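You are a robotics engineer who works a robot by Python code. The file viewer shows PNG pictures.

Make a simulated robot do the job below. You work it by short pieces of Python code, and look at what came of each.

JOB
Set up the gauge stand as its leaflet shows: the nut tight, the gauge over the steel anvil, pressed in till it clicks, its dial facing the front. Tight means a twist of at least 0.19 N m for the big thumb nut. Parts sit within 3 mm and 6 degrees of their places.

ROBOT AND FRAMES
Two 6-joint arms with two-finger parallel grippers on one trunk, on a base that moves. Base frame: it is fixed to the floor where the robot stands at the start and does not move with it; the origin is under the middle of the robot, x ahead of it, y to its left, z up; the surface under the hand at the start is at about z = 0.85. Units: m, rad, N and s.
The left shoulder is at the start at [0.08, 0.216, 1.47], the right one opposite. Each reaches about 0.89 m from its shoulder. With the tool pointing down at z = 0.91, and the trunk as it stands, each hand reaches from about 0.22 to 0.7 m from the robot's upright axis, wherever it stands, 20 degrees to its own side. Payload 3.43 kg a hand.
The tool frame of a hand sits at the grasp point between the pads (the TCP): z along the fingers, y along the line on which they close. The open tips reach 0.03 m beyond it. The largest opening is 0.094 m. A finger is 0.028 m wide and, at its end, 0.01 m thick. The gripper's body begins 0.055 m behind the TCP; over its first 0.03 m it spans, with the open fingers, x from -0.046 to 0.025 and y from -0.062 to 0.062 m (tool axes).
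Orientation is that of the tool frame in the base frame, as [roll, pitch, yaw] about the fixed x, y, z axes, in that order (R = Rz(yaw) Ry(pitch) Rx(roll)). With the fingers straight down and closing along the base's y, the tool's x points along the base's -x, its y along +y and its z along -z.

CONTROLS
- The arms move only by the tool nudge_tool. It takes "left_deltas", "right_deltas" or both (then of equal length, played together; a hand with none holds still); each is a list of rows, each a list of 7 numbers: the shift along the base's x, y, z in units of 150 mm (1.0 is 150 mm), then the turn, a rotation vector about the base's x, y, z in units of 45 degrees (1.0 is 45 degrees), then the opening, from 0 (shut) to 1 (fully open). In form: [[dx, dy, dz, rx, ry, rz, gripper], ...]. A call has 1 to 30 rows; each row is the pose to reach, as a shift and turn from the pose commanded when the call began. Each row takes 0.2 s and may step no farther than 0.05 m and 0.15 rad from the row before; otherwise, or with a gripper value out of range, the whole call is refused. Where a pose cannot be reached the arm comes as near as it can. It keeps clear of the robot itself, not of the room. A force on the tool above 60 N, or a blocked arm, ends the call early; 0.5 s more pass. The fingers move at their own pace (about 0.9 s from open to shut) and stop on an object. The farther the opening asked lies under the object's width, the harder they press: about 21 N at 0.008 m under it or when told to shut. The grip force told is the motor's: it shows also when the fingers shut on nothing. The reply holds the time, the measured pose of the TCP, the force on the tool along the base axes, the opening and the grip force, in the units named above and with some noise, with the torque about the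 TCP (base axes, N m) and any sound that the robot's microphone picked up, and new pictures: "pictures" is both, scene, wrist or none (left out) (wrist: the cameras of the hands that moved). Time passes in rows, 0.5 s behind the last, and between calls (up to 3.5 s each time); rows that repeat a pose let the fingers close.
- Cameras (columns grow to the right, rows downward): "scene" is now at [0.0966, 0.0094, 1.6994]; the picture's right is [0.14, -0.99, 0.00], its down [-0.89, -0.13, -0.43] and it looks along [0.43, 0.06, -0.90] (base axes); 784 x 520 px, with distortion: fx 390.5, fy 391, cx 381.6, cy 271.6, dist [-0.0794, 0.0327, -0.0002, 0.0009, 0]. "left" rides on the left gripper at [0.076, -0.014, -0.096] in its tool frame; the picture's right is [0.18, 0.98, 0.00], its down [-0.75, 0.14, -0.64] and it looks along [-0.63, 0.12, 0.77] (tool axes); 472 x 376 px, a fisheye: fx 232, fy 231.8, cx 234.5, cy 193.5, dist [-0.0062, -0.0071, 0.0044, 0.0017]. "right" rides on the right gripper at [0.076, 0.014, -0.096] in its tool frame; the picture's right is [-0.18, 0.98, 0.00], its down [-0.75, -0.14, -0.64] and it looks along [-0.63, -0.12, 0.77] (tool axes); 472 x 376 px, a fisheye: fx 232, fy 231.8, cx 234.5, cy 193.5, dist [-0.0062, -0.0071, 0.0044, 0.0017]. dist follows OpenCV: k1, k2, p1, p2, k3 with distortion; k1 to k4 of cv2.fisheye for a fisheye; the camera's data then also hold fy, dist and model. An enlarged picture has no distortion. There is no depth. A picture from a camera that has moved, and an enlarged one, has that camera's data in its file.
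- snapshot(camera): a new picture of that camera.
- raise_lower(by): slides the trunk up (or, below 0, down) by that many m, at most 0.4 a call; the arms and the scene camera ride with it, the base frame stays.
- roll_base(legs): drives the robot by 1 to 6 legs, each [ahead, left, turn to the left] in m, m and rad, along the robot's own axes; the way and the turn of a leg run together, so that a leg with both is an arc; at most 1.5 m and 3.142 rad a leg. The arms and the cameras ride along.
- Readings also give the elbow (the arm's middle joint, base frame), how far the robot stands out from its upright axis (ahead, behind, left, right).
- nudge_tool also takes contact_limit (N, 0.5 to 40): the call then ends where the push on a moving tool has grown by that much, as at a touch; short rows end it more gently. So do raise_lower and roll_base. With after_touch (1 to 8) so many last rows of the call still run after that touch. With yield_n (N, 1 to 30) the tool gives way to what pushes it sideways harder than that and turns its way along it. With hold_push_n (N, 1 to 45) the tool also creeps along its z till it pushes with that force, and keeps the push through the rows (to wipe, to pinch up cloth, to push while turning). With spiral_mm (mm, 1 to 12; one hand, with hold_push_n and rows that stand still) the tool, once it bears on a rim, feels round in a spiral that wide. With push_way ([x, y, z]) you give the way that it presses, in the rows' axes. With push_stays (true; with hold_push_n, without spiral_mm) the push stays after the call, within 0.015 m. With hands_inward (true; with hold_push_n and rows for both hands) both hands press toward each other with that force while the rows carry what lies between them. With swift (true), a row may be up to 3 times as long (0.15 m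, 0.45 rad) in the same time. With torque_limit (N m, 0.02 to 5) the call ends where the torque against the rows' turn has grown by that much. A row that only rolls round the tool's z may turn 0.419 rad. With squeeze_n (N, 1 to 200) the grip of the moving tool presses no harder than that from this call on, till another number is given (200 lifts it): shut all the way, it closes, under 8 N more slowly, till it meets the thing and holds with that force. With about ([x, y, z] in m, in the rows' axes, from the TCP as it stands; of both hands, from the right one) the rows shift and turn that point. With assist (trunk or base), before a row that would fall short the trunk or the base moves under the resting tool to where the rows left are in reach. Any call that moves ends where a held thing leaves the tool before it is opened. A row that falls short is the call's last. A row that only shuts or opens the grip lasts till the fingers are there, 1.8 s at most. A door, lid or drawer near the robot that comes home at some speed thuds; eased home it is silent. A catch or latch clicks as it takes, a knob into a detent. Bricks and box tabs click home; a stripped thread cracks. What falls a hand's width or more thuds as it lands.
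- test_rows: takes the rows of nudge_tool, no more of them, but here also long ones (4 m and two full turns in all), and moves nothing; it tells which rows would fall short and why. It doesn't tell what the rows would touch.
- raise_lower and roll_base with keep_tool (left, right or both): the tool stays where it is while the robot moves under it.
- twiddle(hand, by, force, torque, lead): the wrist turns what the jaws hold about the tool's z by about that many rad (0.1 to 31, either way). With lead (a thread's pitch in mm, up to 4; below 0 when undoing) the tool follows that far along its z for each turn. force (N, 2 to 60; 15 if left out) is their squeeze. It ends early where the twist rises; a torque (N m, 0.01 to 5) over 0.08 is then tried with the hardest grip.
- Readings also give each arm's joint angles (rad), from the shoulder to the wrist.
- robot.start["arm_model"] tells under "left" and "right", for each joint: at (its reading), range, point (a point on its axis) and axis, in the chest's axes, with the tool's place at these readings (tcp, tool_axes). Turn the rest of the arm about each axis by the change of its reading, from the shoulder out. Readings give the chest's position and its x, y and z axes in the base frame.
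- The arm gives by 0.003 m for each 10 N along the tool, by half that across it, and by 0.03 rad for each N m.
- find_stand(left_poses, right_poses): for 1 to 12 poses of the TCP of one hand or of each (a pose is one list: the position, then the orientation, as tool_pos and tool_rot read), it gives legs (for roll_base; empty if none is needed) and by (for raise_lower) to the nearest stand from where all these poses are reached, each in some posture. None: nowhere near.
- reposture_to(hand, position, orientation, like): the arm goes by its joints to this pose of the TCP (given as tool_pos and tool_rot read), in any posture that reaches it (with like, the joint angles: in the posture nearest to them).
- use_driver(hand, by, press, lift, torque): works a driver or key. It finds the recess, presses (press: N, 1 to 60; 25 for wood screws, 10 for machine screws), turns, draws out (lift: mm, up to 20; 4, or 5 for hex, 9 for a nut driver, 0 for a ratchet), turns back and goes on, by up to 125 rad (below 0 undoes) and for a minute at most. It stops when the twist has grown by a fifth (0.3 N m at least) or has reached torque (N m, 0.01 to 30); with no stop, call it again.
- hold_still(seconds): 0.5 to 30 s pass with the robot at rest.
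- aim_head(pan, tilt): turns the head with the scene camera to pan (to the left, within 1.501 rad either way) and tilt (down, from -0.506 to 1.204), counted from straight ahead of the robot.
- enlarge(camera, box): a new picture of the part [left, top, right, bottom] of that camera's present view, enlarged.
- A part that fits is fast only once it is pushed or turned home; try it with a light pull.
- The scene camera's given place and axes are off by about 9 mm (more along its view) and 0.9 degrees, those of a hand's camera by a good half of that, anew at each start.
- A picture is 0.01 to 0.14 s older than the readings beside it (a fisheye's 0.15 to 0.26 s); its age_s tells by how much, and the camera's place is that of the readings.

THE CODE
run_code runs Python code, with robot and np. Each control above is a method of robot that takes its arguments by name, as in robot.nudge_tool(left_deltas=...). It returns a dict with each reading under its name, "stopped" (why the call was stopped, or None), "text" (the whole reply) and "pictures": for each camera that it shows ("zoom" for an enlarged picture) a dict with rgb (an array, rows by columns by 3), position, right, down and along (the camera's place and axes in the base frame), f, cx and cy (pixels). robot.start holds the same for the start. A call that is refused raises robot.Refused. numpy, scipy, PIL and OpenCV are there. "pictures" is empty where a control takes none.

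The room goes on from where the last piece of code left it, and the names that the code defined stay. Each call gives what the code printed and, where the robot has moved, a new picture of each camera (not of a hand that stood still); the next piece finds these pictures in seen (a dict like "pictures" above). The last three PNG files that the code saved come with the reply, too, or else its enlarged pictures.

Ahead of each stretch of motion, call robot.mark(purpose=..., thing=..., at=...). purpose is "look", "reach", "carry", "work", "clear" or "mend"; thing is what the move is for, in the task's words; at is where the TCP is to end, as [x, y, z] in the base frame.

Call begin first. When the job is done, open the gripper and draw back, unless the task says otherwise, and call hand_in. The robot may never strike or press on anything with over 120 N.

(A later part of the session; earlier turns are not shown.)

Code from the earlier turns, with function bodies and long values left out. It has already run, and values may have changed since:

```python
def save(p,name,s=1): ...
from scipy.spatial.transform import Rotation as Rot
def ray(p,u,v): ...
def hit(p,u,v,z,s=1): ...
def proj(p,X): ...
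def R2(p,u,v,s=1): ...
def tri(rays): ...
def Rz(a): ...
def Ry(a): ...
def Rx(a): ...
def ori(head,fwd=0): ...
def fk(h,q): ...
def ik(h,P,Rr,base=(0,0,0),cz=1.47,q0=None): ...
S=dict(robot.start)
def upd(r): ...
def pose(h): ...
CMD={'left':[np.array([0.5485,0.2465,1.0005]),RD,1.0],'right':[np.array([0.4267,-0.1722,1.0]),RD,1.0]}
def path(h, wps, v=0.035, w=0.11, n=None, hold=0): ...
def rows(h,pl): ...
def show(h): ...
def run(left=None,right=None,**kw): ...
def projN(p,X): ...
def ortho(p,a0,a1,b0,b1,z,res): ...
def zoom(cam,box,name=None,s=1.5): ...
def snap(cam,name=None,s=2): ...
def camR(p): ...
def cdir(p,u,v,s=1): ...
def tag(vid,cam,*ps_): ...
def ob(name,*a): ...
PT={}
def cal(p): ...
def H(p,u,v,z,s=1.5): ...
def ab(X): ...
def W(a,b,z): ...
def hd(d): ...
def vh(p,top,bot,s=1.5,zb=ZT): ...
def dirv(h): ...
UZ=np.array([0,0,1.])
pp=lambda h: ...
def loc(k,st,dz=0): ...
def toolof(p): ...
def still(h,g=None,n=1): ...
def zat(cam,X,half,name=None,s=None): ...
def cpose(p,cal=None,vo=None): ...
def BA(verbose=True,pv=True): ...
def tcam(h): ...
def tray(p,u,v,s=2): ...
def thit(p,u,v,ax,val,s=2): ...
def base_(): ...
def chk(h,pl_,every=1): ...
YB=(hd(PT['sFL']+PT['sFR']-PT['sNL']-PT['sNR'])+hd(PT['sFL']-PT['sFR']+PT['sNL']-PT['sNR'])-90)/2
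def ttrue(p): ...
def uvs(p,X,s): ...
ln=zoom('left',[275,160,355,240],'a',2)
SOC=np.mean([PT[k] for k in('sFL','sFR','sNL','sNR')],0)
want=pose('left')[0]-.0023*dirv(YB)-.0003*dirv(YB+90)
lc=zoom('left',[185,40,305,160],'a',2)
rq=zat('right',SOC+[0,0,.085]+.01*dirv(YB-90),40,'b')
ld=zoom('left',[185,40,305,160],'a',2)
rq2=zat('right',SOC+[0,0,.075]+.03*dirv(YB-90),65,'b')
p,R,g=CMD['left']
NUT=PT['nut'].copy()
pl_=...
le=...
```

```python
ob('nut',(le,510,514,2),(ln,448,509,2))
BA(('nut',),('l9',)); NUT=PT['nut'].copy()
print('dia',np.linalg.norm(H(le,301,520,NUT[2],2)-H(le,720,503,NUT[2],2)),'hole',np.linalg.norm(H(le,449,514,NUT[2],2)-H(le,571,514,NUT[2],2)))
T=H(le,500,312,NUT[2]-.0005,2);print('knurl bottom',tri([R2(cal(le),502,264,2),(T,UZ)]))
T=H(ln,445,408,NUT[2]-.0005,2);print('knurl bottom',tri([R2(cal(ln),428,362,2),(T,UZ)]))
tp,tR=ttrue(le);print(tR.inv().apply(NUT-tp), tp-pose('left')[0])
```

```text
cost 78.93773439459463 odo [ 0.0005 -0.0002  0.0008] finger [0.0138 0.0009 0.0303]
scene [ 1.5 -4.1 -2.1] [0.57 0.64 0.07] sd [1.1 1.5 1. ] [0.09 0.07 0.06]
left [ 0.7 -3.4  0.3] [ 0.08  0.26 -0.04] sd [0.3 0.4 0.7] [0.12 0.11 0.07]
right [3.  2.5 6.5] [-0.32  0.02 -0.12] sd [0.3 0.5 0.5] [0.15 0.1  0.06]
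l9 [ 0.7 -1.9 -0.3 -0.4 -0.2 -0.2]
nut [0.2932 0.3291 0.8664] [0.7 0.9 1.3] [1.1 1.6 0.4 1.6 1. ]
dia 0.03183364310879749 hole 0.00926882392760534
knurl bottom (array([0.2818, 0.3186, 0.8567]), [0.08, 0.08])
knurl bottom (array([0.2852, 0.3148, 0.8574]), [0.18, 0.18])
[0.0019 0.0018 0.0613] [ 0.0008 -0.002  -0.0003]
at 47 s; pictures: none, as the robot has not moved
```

```python
p,R,g=CMD['left']
GN=np.array([0.2924,0.3280,0.8855])
r=run(left=path('left',[(GN,R,0.52)],n=7,hold=1),contact_limit=5)
lf=zat('left',NUT,55,'a'); tag('l10','left',lf)
```

```text
left t 48.9 pos [0.2946 0.3286 0.8832] dcmd mm [ 2.2  0.6 -2.3] drot deg [ 0.03 -0.12 -0.06] F [-0.1, -0.2, -0.8] T [-0.01, 0.0, -0.01] open 0.0485 0.1 q [0.675, 0.169, 0.0, 1.424, 0.002, -1.592, -0.597]
stopped: None | {"left joints allow a turn about the tool's z of": [2.269, -3.491]}
at 49 s; pictures: scene, left, a.png
```

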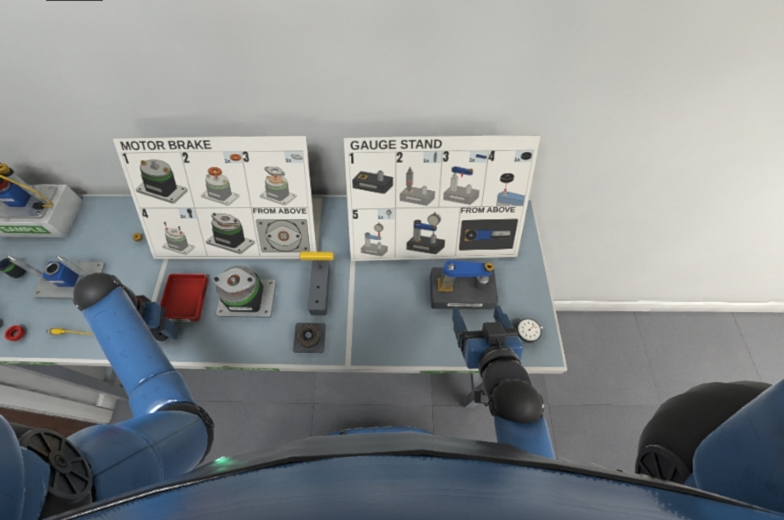

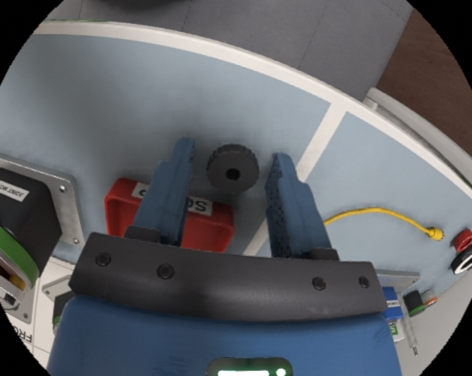

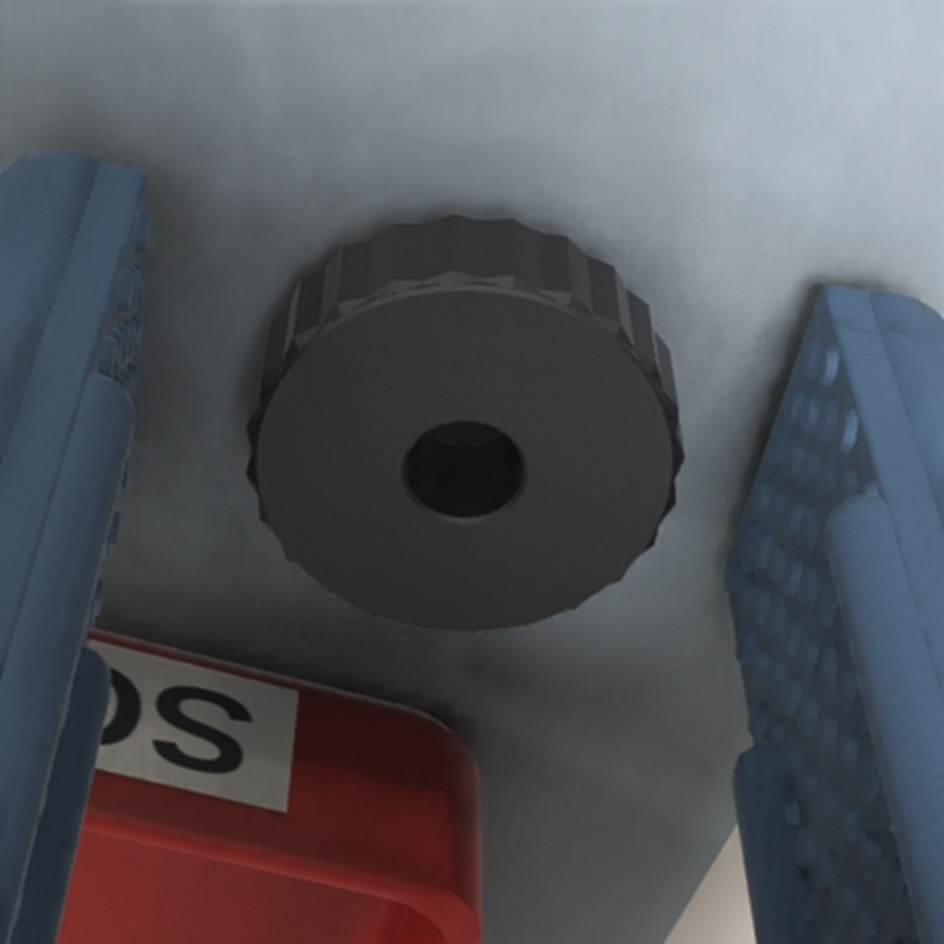

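```python
for zz in (.015,.016,.017,.018,.019):
    d1=np.linalg.norm(thit(le,301,520,2,zz+.0448)-thit(le,720,503,2,zz+.0448)); d2=np.linalg.norm(thit(lf,245,475,2,zz)-thit(lf,686,457,2,zz))
    c1=le['tool'][0]+le['tool'][1].apply(thit(le,510,514,2,zz+.0448)); c2=lf['tool'][0]+lf['tool'][1].apply(thit(lf,465,472,2,zz))
    print(zz,round(d1,5),round(d2,5),thit(lf,465,472,2,zz),c1,c2)
print(thit(lf,146,169,2,.03),thit(lf,822,286,2,.03),thit(lf,722,570,2,.03))
```

```text
0.015 0.03152 0.03098 [ 0.0028 -0.      0.015 ] [0.2918 0.3307 0.8682] [0.2922 0.3272 0.8682]
0.016 0.03172 0.03127 [0.0021 0.0001 0.016 ] [0.2921 0.3311 0.8672] [0.2928 0.3277 0.8672]
0.017 0.03193 0.03155 [0.0014 0.0002 0.017 ] [0.2925 0.3314 0.8662] [0.2933 0.3281 0.8662]
0.018 0.03213 0.03184 [0.0007 0.0004 0.018 ] [0.2929 0.3317 0.8652] [0.2939 0.3286 0.8652]
0.019 0.03234 0.03212 [0.     0.0005 0.019 ] [0.2933 0.3321 0.8642] [0.2944 0.329  0.8642]
[ 0.014  -0.0252  0.03  ] [0.0139 0.0249 0.03  ] [-0.0135  0.0248  0.03  ]
at 49 s; pictures: none, as the robot has not moved
```

```python
p,R,g=CMD['left']; p=p+R.apply([.001,.0003,-.0013])
r=run(left=[(p,R,0.5),(p,R,0.0),(p,R,0.0),(p,R,0.0),(p,R,0.0)])
lg=zoom('left',[178,118,288,228],'a',2); tag('l11','left',lg)
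```

```text
left t 50.4 pos [0.2917 0.3279 0.885 ] dcmd mm [ 0.3  0.1 -1.8] drot deg [ 0.24 -0.12 -0.11] F [-0.6, 0.4, 0.3] T [-0.01, 0.04, 0.02] open 0.0301 20.2 q [0.679, 0.166, 0.0, 1.431, 0.002, -1.593, -0.6]
stopped: None | {'left_mean force': [0.1, 0.09, 0.18], 'right_mean force': [-0.32, -0.3, 0.0], "left joints allow a turn about the tool's z of": [2.269, -3.491]}
at 50 s; pictures: scene, left, a.png
```

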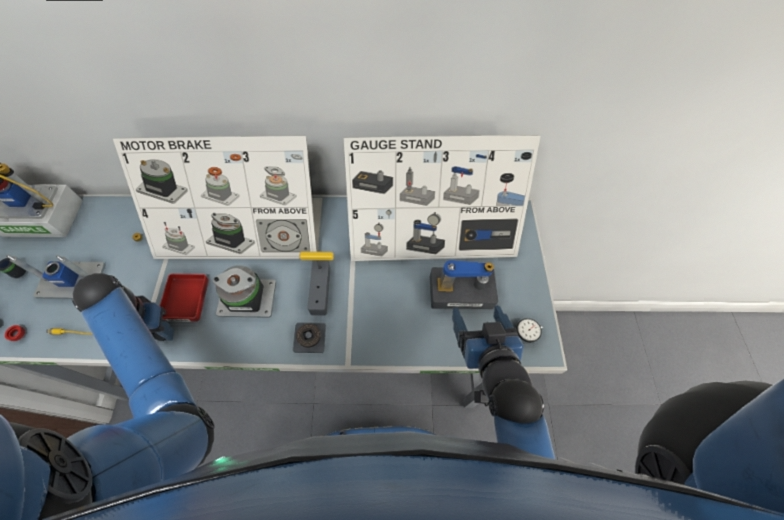

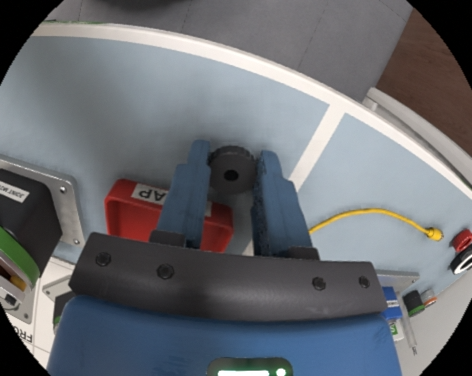

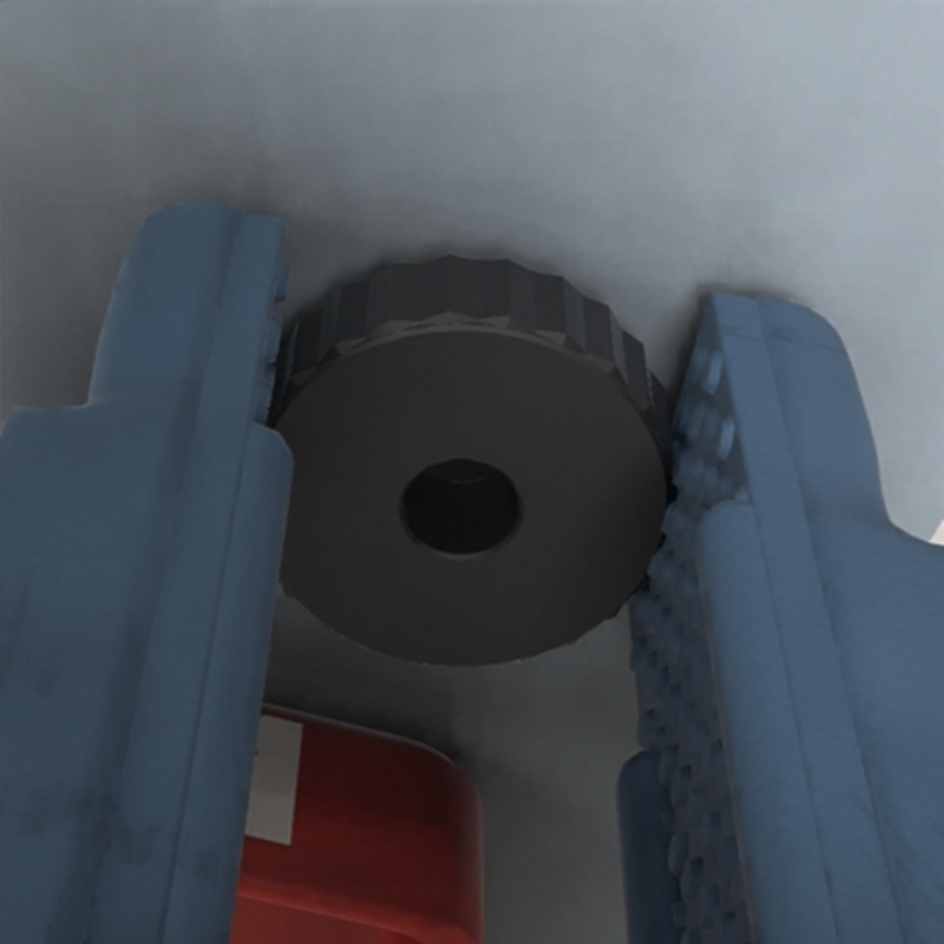

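```python
NT=thit(lg,461,508,2,.0193);print(NT)
p,R,g=CMD['left']; RN=ori(YB+80); ST=PT['stud'].copy()
PN=ST-RN.apply([NT[0],0,.0345]);print(PN)
pl_=path('left',[(p+[0,0,.04],R,0),(W(.385,.06,.985),ori(42),0),(W(.445,-.24,1.011),ori(75),0),(W(.50,-.40,1.035),ori(96),0),(PN+[0,0,.012],RN,0)],v=0.038,w=0.12,hold=2)
print(len(pl_))
if chk('left',pl_,3):
    robot.mark(purpose='carry',thing='the big thumb nut, onto the stud',at=[float(x) for x in PN])
    r=run(left=pl_)
    lh=zoom('left',[170,70,300,220],'a',2); tag('l12','left',lh)
    rs_=zat('right',ST+[0,0,.005],40,'b'); tag('r8','right',rs_)
    sk=zat('scene',ST,30,'c'); tag('s3','scene',sk)
```

```text
[-0.0011 -0.0003  0.0193]
[ 0.6499 -0.2313  1.0213]
25
1 [0.3936 0.1934 0.8929] [ 0.68  0.16  1.46 -0.   -1.62 -0.6 ] 0.0000
4 [0.3915 0.1725 0.9516] [ 0.65  0.12  1.69 -0.   -1.81 -0.54] 0.0000
7 [0.3853 0.0508 0.9864] [ 0.37 -0.05  2.    0.   -1.95 -0.07] 0.0000
10 [ 0.3989 -0.057   0.9975] [ 0.03 -0.08  2.07  0.   -1.99  0.46] 0.0000
13 [ 0.4252 -0.1676  1.0046] [-0.3   0.02  1.99  0.   -2.01  1.01] 0.0000
16 [ 0.4558 -0.2746  1.0163] [-0.53  0.2   1.79  0.   -2.    1.47] 0.0000
19 [ 0.4934 -0.3783  1.0341] [-0.68  0.45  1.49  0.   -1.94  1.87] 0.0000
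22 [ 0.5132 -0.4545  1.0337] [-0.77  0.64  1.16  0.   -1.8   2.09] 0.0000
25 [ 0.5143 -0.4598  1.0333] [-0.78  0.65  1.14  0.   -1.79  2.11] 0.0000
every row is in reach
left t 55.5 pos [ 0.6514 -0.2296  1.0332] dcmd mm [ 1.5  1.7 -0.1] drot deg [-0.07  0.31  0.07] F [-0.4, 0.0, 0.2] T [0.01, -0.01, 0.01] open 0.0301 21.0 q [-0.775, 0.661, 0.0, 1.122, 0.003, -1.785, 2.107]
stopped: None | {'left_mean force': [0.27, 0.05, -0.1], 'right_mean force': [-0.27, -0.07, -0.08], "left joints allow a turn about the tool's z of": [5.061, -0.873]}
at 56 s; pictures: scene, left, a.png, b.png, c.png
```

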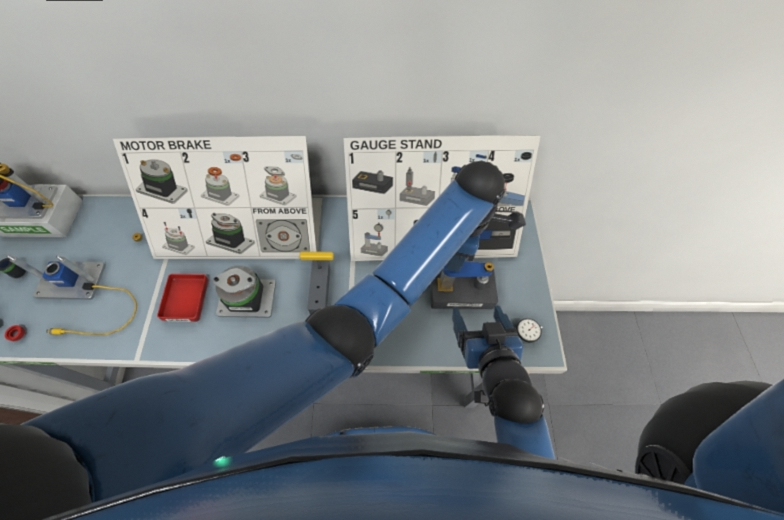

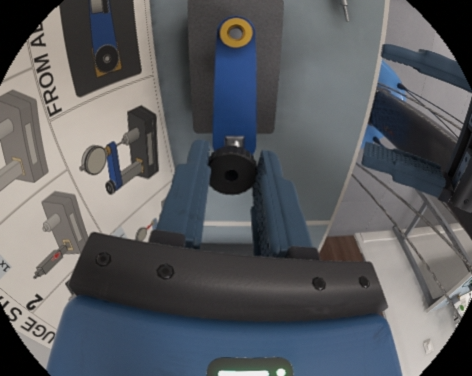

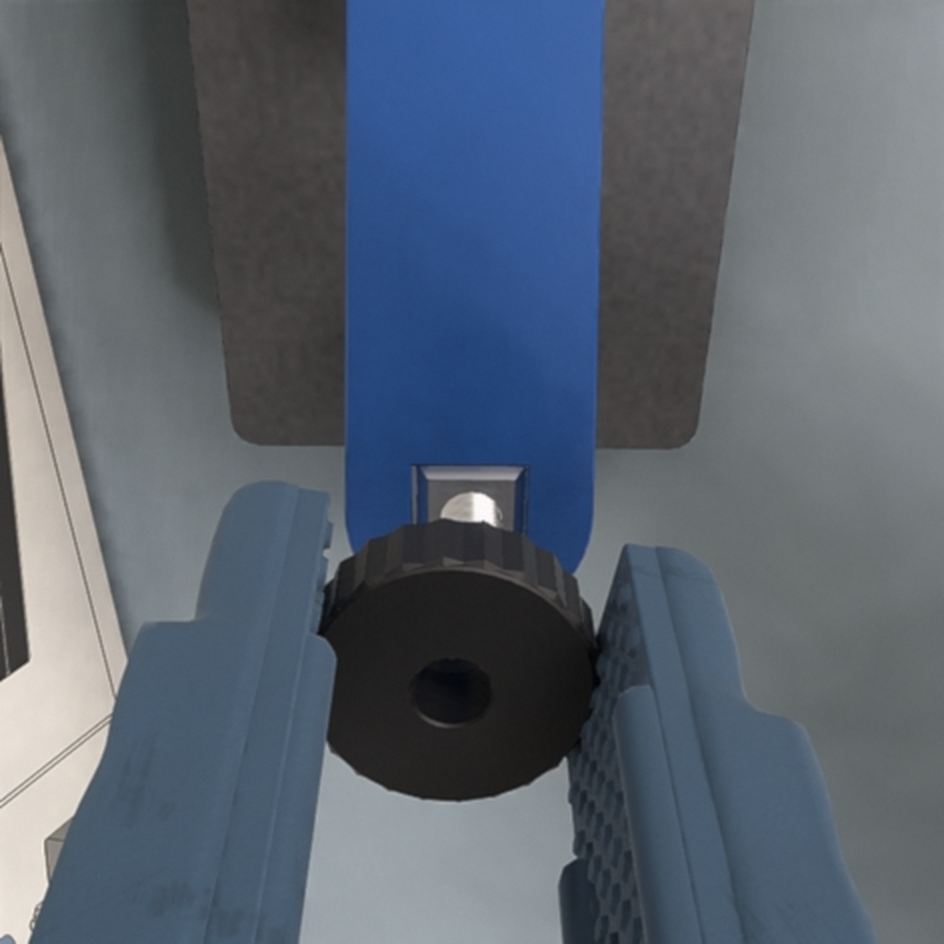

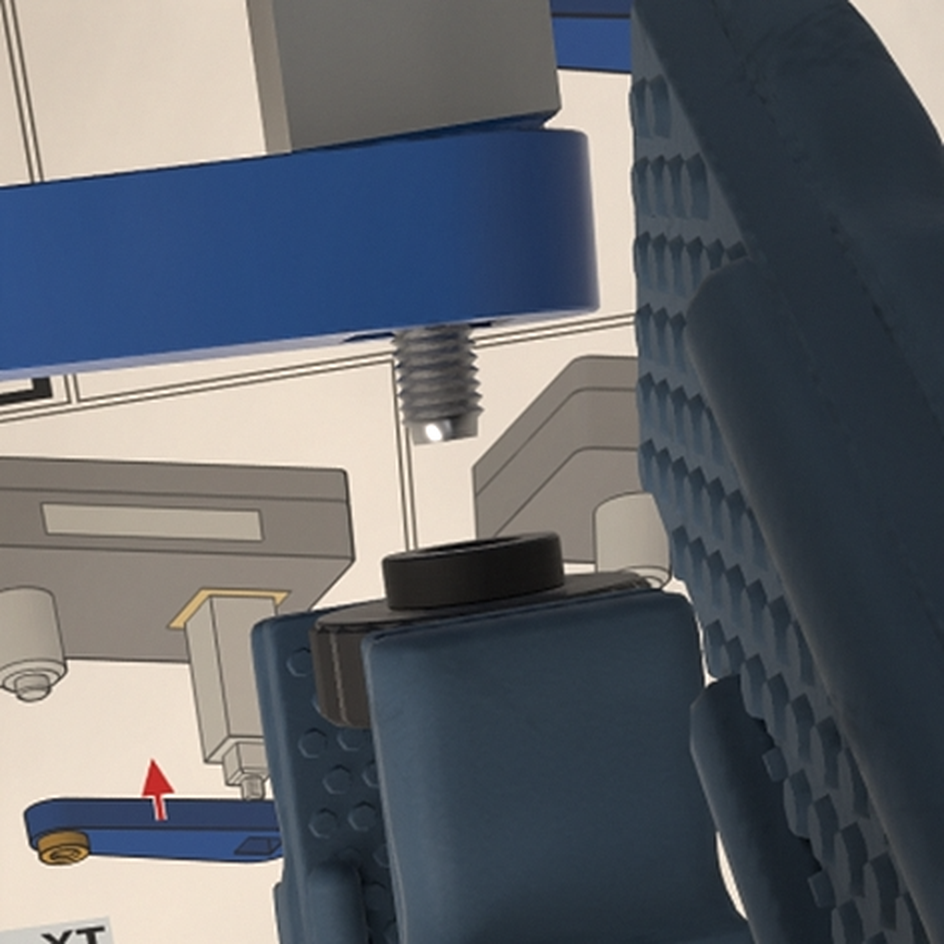

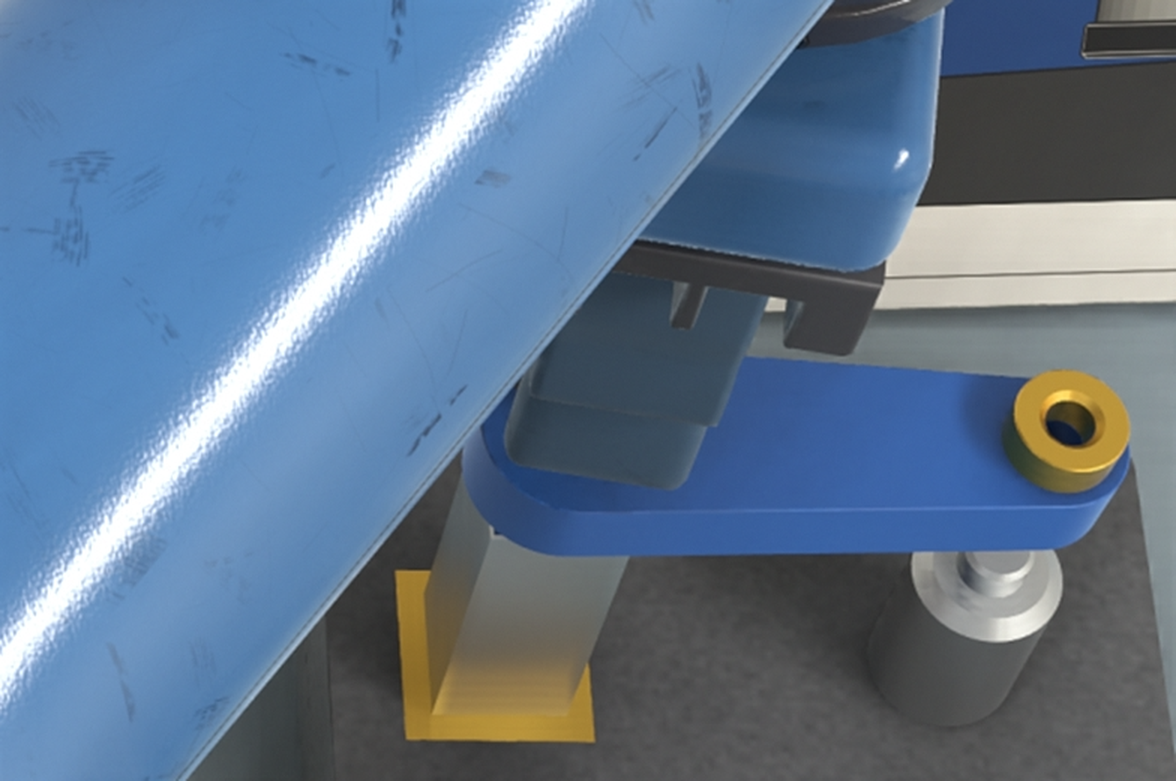

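```python
def Ha(p,u,v,ref,s=2,da=0):
    o,d=R2(cal(p),u,v,s);return o+d*(np.dot(ref-o,dirv(YB))+da)/np.dot(d,dirv(YB))
def rel(X,ref): return np.round(Rz(-YB).apply(X-ref)*1000,2)
print('stud',rel(Ha(rs_,446,440,ST),ST),rel(Ha(rs_,435,330,ST),ST),'hub',rel(Ha(rs_,471,544,ST,da=.0015),ST),'hubdia',np.linalg.norm(Ha(rs_,383,556,ST)-Ha(rs_,559,535,ST)),'pitch',np.linalg.norm(Ha(rs_,477,341,ST)-Ha(rs_,484,409,ST))/4)
tp,tR=ttrue(lh); sb_=H(lh,471,516,.9745,2); print('stud base',rel(sb_,ST),'sq',rel(H(lh,426,480,.9735,2),ST),rel(H(lh,516,481,.9735,2),ST))
n1=thit(lh,451,692,2,.020);print(n1,'nut',rel(tp+tR.apply(n1+[0,0,.016]),ST))
```

```text
stud [-0.    0.59 -0.09] [  0.     0.86 -10.45] hub [ 1.5   1.94 10.1 ] hubdia 0.016812720317847158 pitch 0.0016000200066620012
stud base [ -0.25   1.15 -12.32] sq [  5.59  -3.38 -13.32] [ -5.98  -3.36 -13.32]
[-0.0017 -0.0003  0.02  ] nut [ 2.18  1.64 10.38]
at 56 s; pictures: none, as the robot has not moved
```

```python
want=pose('left')[0]-.0023*dirv(YB)-.0012*dirv(YB+90)
p,R,g=CMD['left']; p=p-0.0015*dirv(YB)-.0007*dirv(YB+90)-[0,0,.0075]
r=run(left=path('left',[(p,R,0)],n=3),contact_limit=4)
print('off',rel(pose('left')[0],want))
li=zoom('left',[170,70,300,220],'a',2); tag('l13','left',li)
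rt=zat('right',ST+[0,0,.005],40,'b'); tag('r8','right',rt)
```

```text
left t 56.4 pos [ 0.6503 -0.232   1.0242] dcmd mm [ 1.5  0.6 -1.6] drot deg [-0.08  0.37  0.07] F [-0.1, 0.0, -0.6] T [-0.01, 0.03, -0.03] open 0.0301 21.2 q [-0.78, 0.658, 0.0, 1.101, 0.003, -1.765, 2.11]
stopped: None | {"left joints allow a turn about the tool's z of": [5.061, -0.873]}
off [ 0.39 -0.62 -9.  ]
at 56 s; pictures: scene, left, a.png, b.png
```

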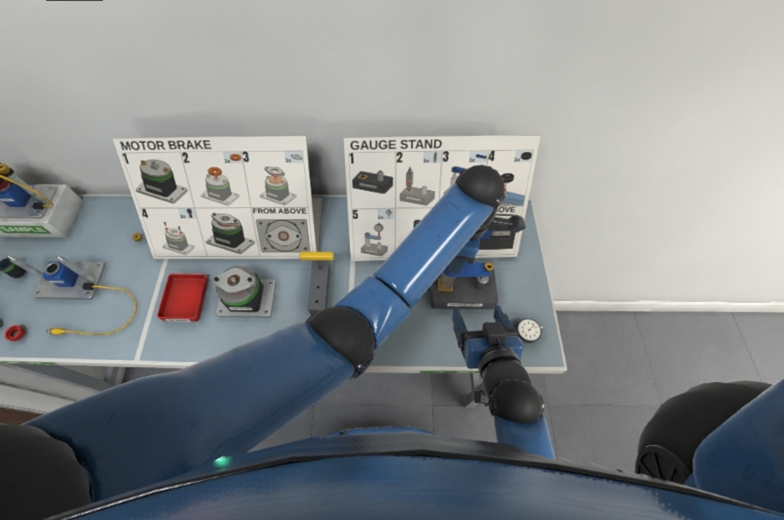

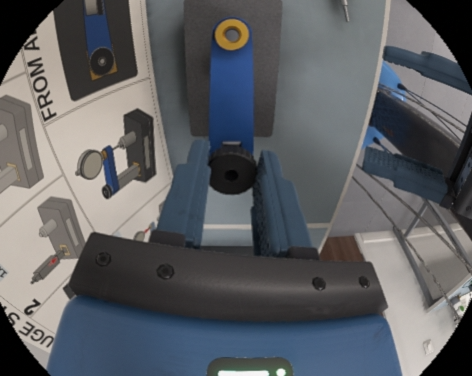

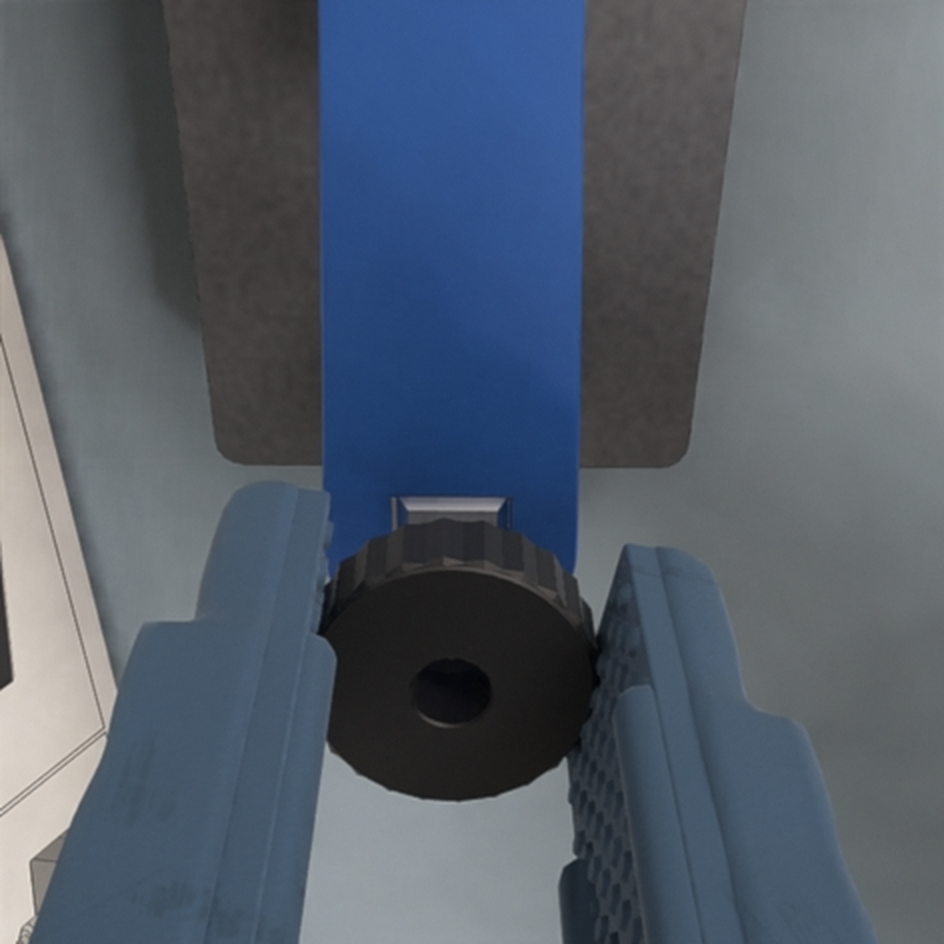

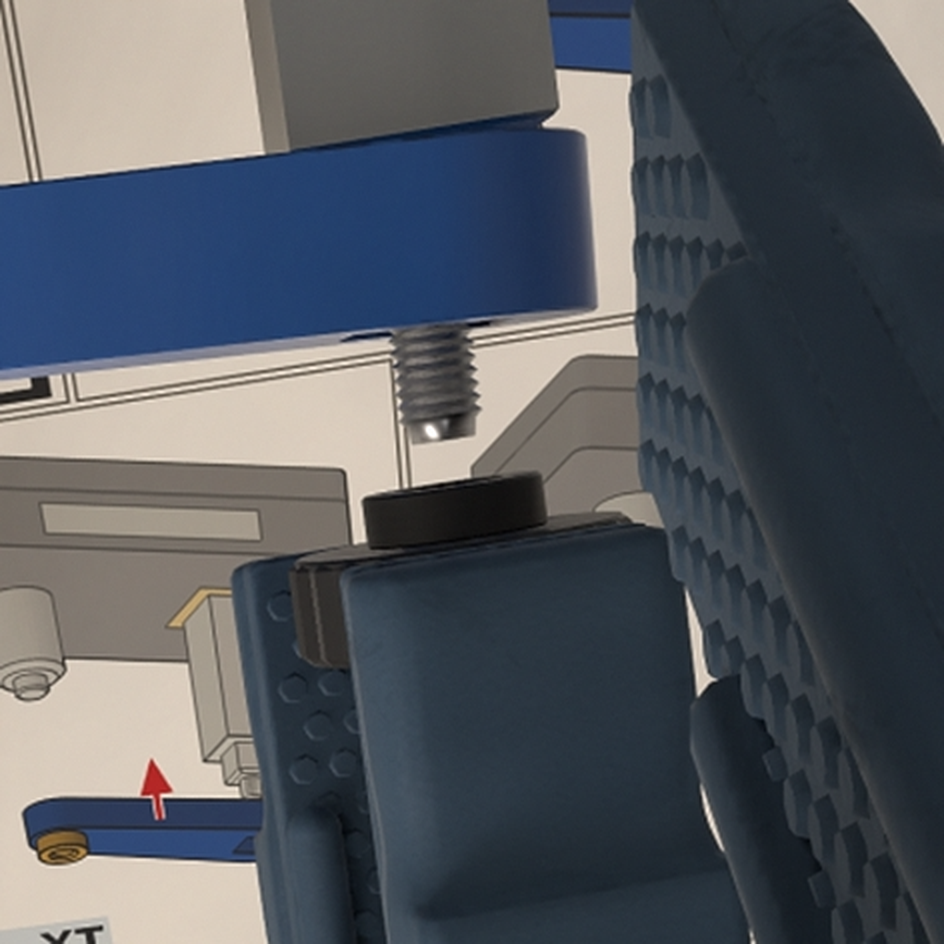

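```python
p,R,g=CMD['left']; p=p-[0,0,.007]
r=run(left=[(CMD['left'][0]+(p-CMD['left'][0])*k/6,R,0) for k in range(1,7)],contact_limit=4)
print('off',rel(pose('left')[0],want))
rt=zat('right',ST+[0,0,.005],40,'b'); tag('r8','right',rt)
```

```text
left t 57.8 pos [ 0.651  -0.2329  1.0182] dcmd mm [ 2.2 -0.3 -0.6] drot deg [-0.08  0.37  0.07] F [-0.4, -0.4, 0.3] T [-0.02, -0.02, 0.02] open 0.0302 21.4 q [-0.778, 0.66, 0.0, 1.079, 0.003, -1.744, 2.11]
stopped: None | {"left joints allow a turn about the tool's z of": [5.061, -0.873]}
off [  0.71  -1.72 -15.  ]
at 58 s; pictures: scene, left, b.png
```

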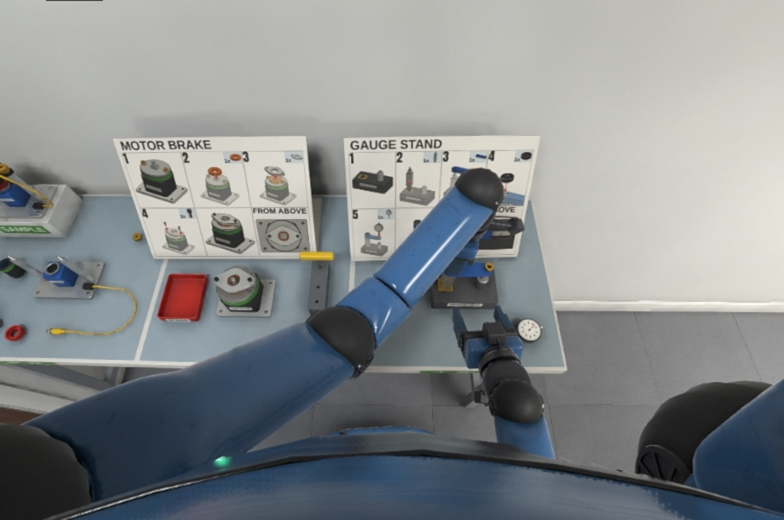

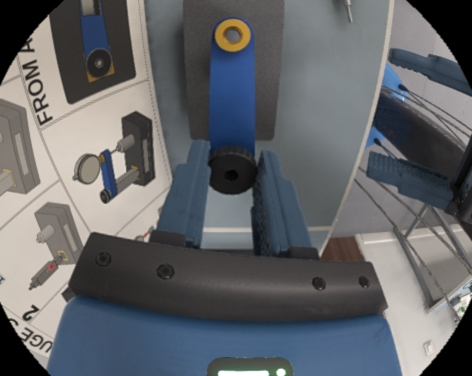

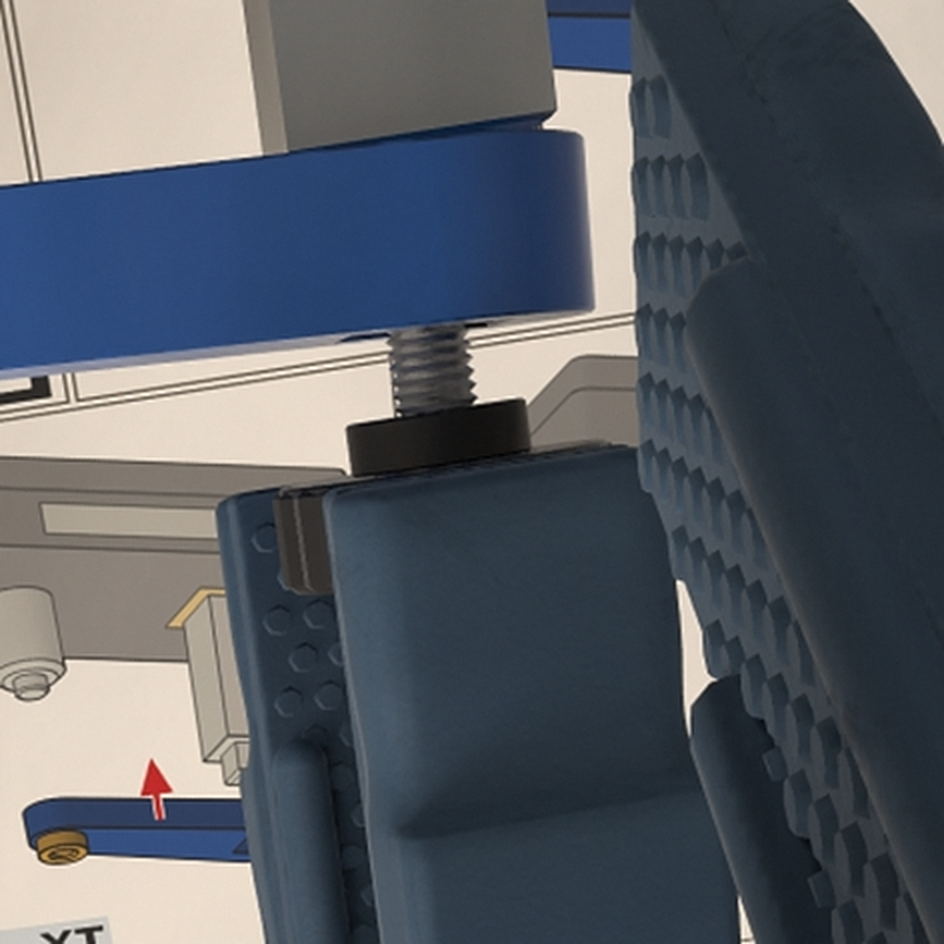

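```python
p,R,g=CMD['left']
robot.mark(purpose='work',thing='the big thumb nut: screw it on',at=[0.650,-0.231,1.011])
ab_=[float(x) for x in R.apply([-.0014,0,0])]
z0=pose('left')[0].copy()
def turn_rows(step,n): return [(p,R,0)]*2+[(p,Rot.from_rotvec([0,0,-step*k])*R,0) for k in range(1,n+1)]
def trows(step,n): return [[0,0,0,0,0,0,0]]*2+[[0,0,0,0,0,float(-step*k/(np.pi/4)),0] for k in range(1,n+1)]
try:
    r=upd(robot.nudge_tool(left_deltas=trows(0.28,17),about=ab_,hold_push_n=4,torque_limit=0.2))
except robot.Refused as e:
    print('refused',e)
    r=upd(robot.nudge_tool(left_deltas=trows(0.149,28),about=ab_,hold_push_n=4,torque_limit=0.2))
CMD['left']=[*pose('left'),0]; show('left'); print(r['stopped'],{k:r[k] for k in r if k not in robot.start}); print(rel(pose('left')[0],z0),S['left_tool_rot'])
rt=zat('right',ST+[0,0,.005],40,'b'); tag('r8','right',rt)
lj=zoom('left',[170,70,300,220],'a',2)
```

```text
left t 62.2 pos [ 0.6517 -0.2311  1.0173] dcmd mm [0. 0. 0.] drot deg [0. 0. 0.] F [-0.3, 1.2, 3.8] T [0.13, 0.08, 0.03] open 0.0302 20.7 q [-0.777, 0.658, 0.0, 1.079, -0.002, -1.737, -2.656]
None {"left joints allow a turn about the tool's z of": [0.349, -5.585]}
[ 1.32  1.41 -0.9 ] [-3.138, 0.0, 0.155]
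at 62 s; pictures: scene, left, b.png, a.png
```

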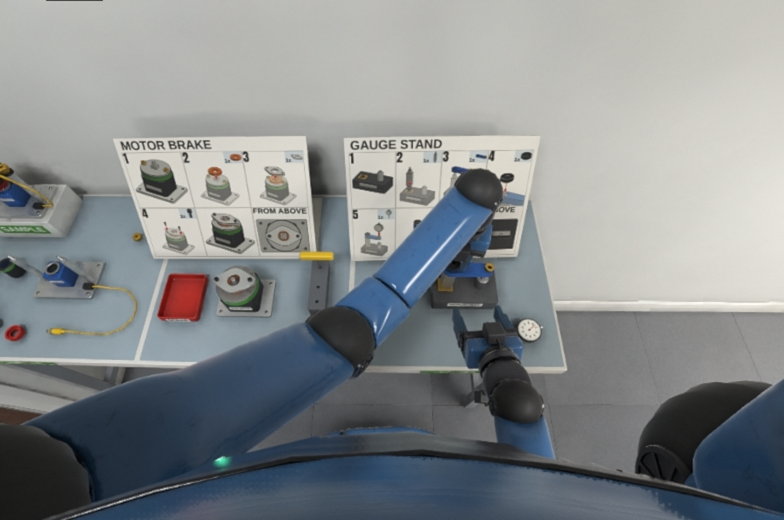

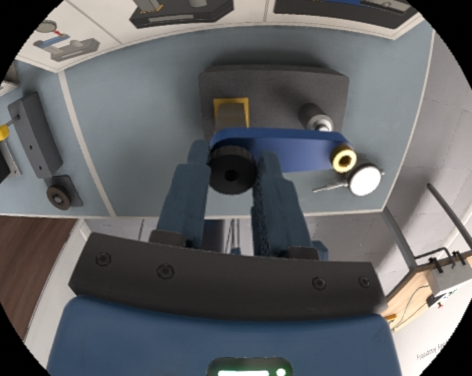

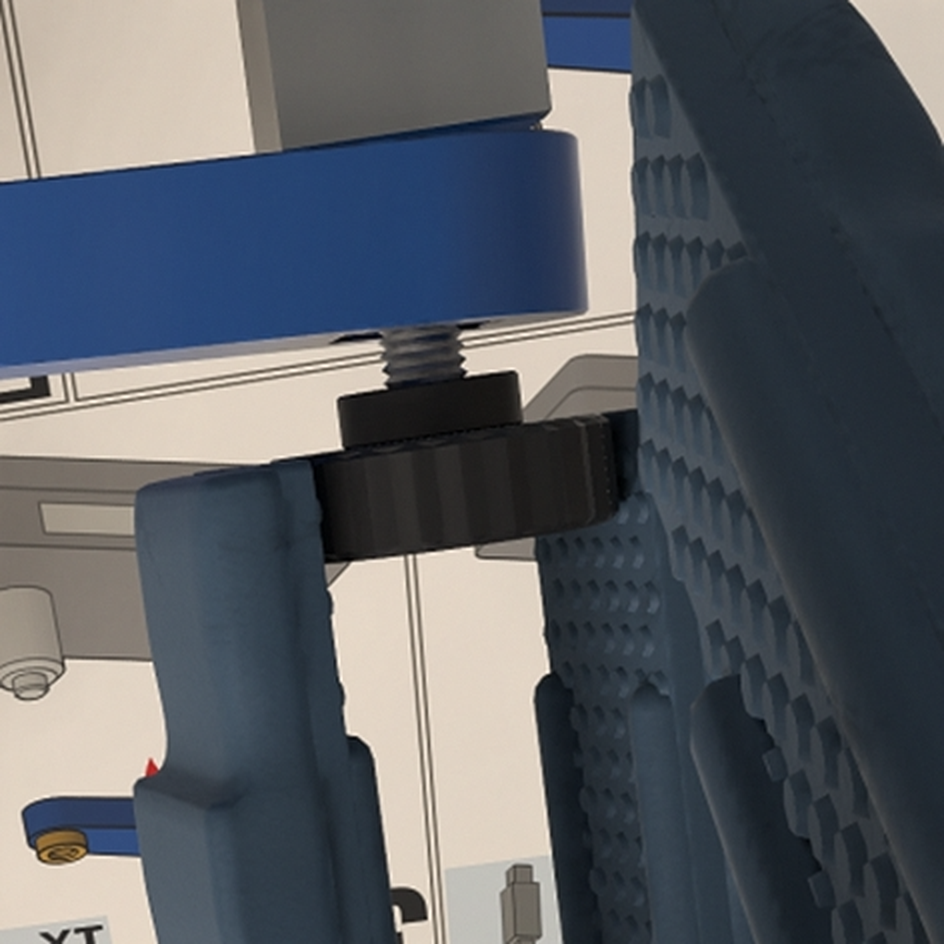

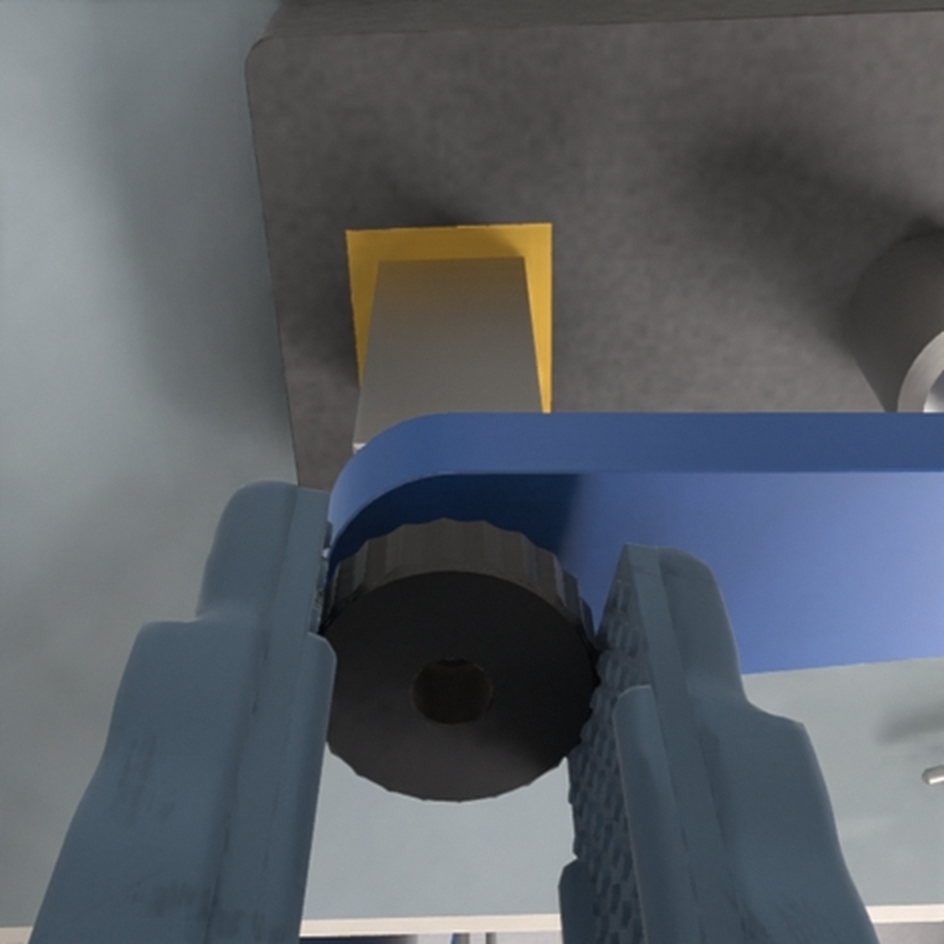

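```python
r=run(left=still('left',0.45))
d=(-.0012*dirv(YB)+.001*dirv(YB+90))/0.15
rw=[[float(d[0]),float(d[1]),0,0,0,float(.14/(np.pi/4)),0.45]]+[[float(d[0]),float(d[1]),0,0,0,float((.14+.385*k)/(np.pi/4)),0.45] for k in range(1,13)]
rw+=[rw[-1]]
r=upd(robot.nudge_tool(left_deltas=rw)); CMD['left']=[*pose('left'),0.45]; show('left'); print(r['stopped'],rel(pose('left')[0],np.array([.6494,-.2301,1.0173])))
rt=zat('right',ST+[0,0,.005],40,'b'); tag('r8','right',rt)
lj=zoom('left',[170,100,300,220],'a',2); tag('l14','left',lj)
```

```text
left t 63.0 pos [ 0.65   -0.2307  1.014 ] dcmd mm [-1.7  0.4 -3.3] drot deg [-0.11 -0.02 -0.11] F [0.4, 0.8, -0.1] T [-0.02, -0.03, 0.0] open 0.0417 0.0 q [-0.777, 0.653, 0.0, 1.082, 0.0, -1.735, -2.658]
stopped: None | {'left_mean force': [0.21, 0.87, 1.3], 'right_mean force': [0.1, -0.09, -0.2], "left joints allow a turn about the tool's z of": [0.349, -5.585]}
left t 66.1 pos [ 0.6499 -0.2306  1.0138] dcmd mm [0. 0. 0.] drot deg [0. 0. 0.] F [0.2, 1.8, 0.0] T [0.02, 0.0, 0.02] open 0.0417 0.1 q [-0.777, 0.654, 0.0, 1.079, 0.0, -1.735, 2.108]
None [ 0.28 -0.65 -3.5 ]
at 66 s; pictures: scene, left, b.png, a.png
```

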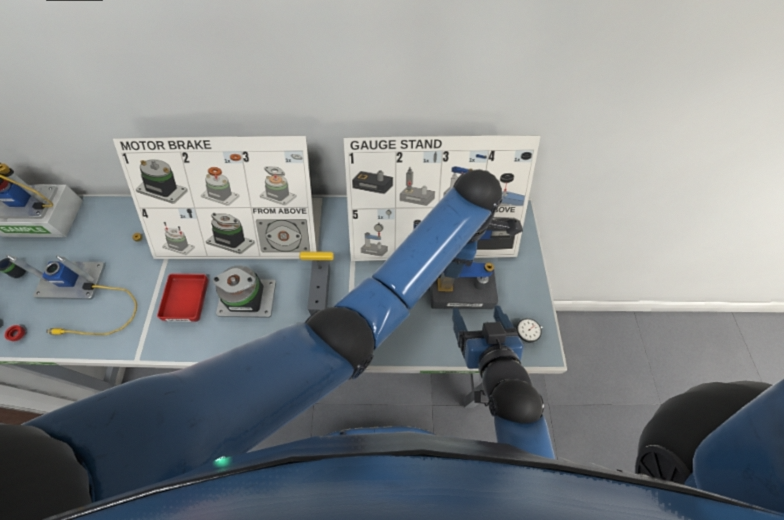

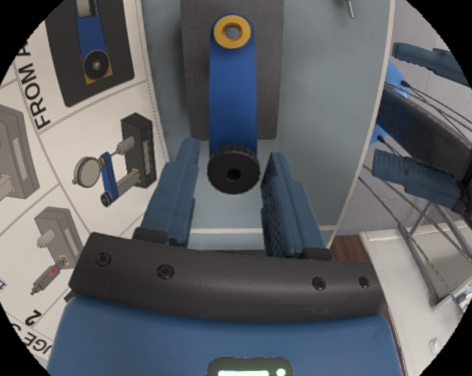

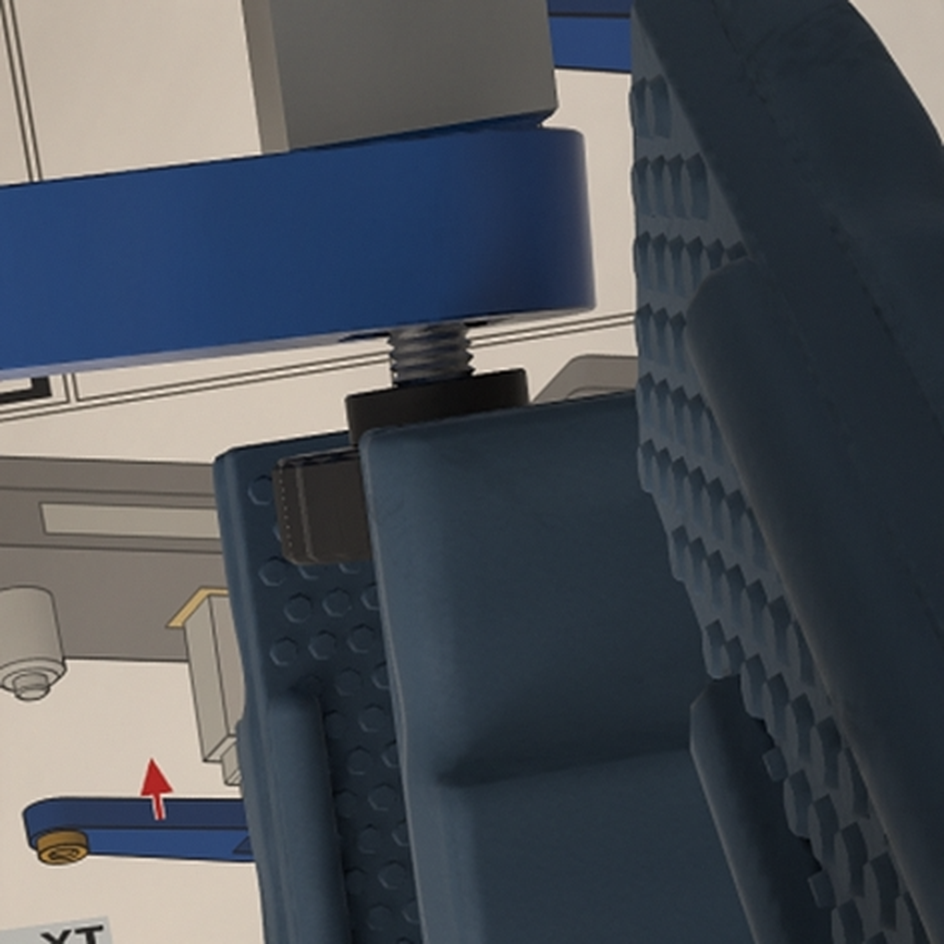

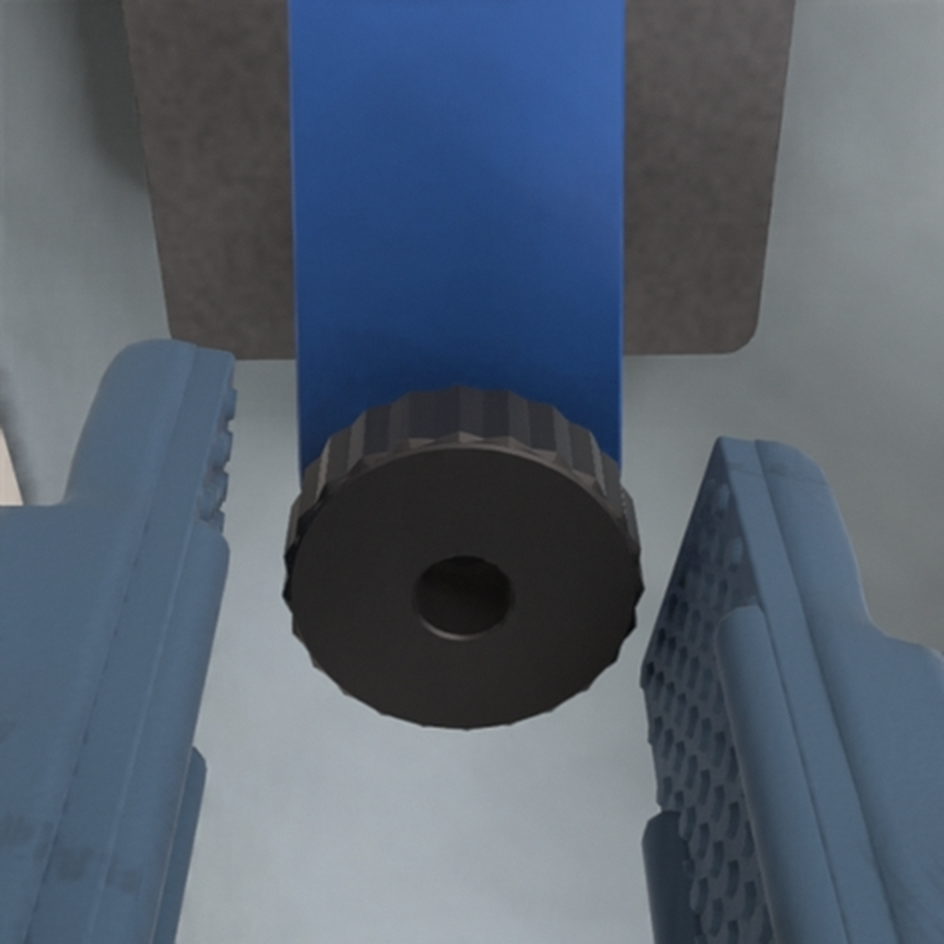

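```python
for zz in (.016,.017,.018): print(thit(lj,464,598,2,zz),np.linalg.norm(thit(lj,281,598,2,zz)-thit(lj,646,590,2,zz)))
print('hub',rel(Ha(rt,435,382,ST),ST),'arm top',rel(Ha(rt,415,330,ST),ST))
p,R,g=CMD['left']; n1=thit(lj,464,598,2,.017)
print(rel(R.apply([n1[0],n1[1],0]),0))
```

```text
[0.0018 0.0006 0.016 ] 0.03163083009785539
[0.0011 0.0008 0.017 ] 0.03191890302512879
[0.0005 0.0009 0.018 ] 0.0322069759524022
hub [-0.    0.25 -5.54] arm top [ -0.    -1.   -10.64]
[-0.97 -0.99 -0.  ]
at 66 s; pictures: none, as the robot has not moved
```

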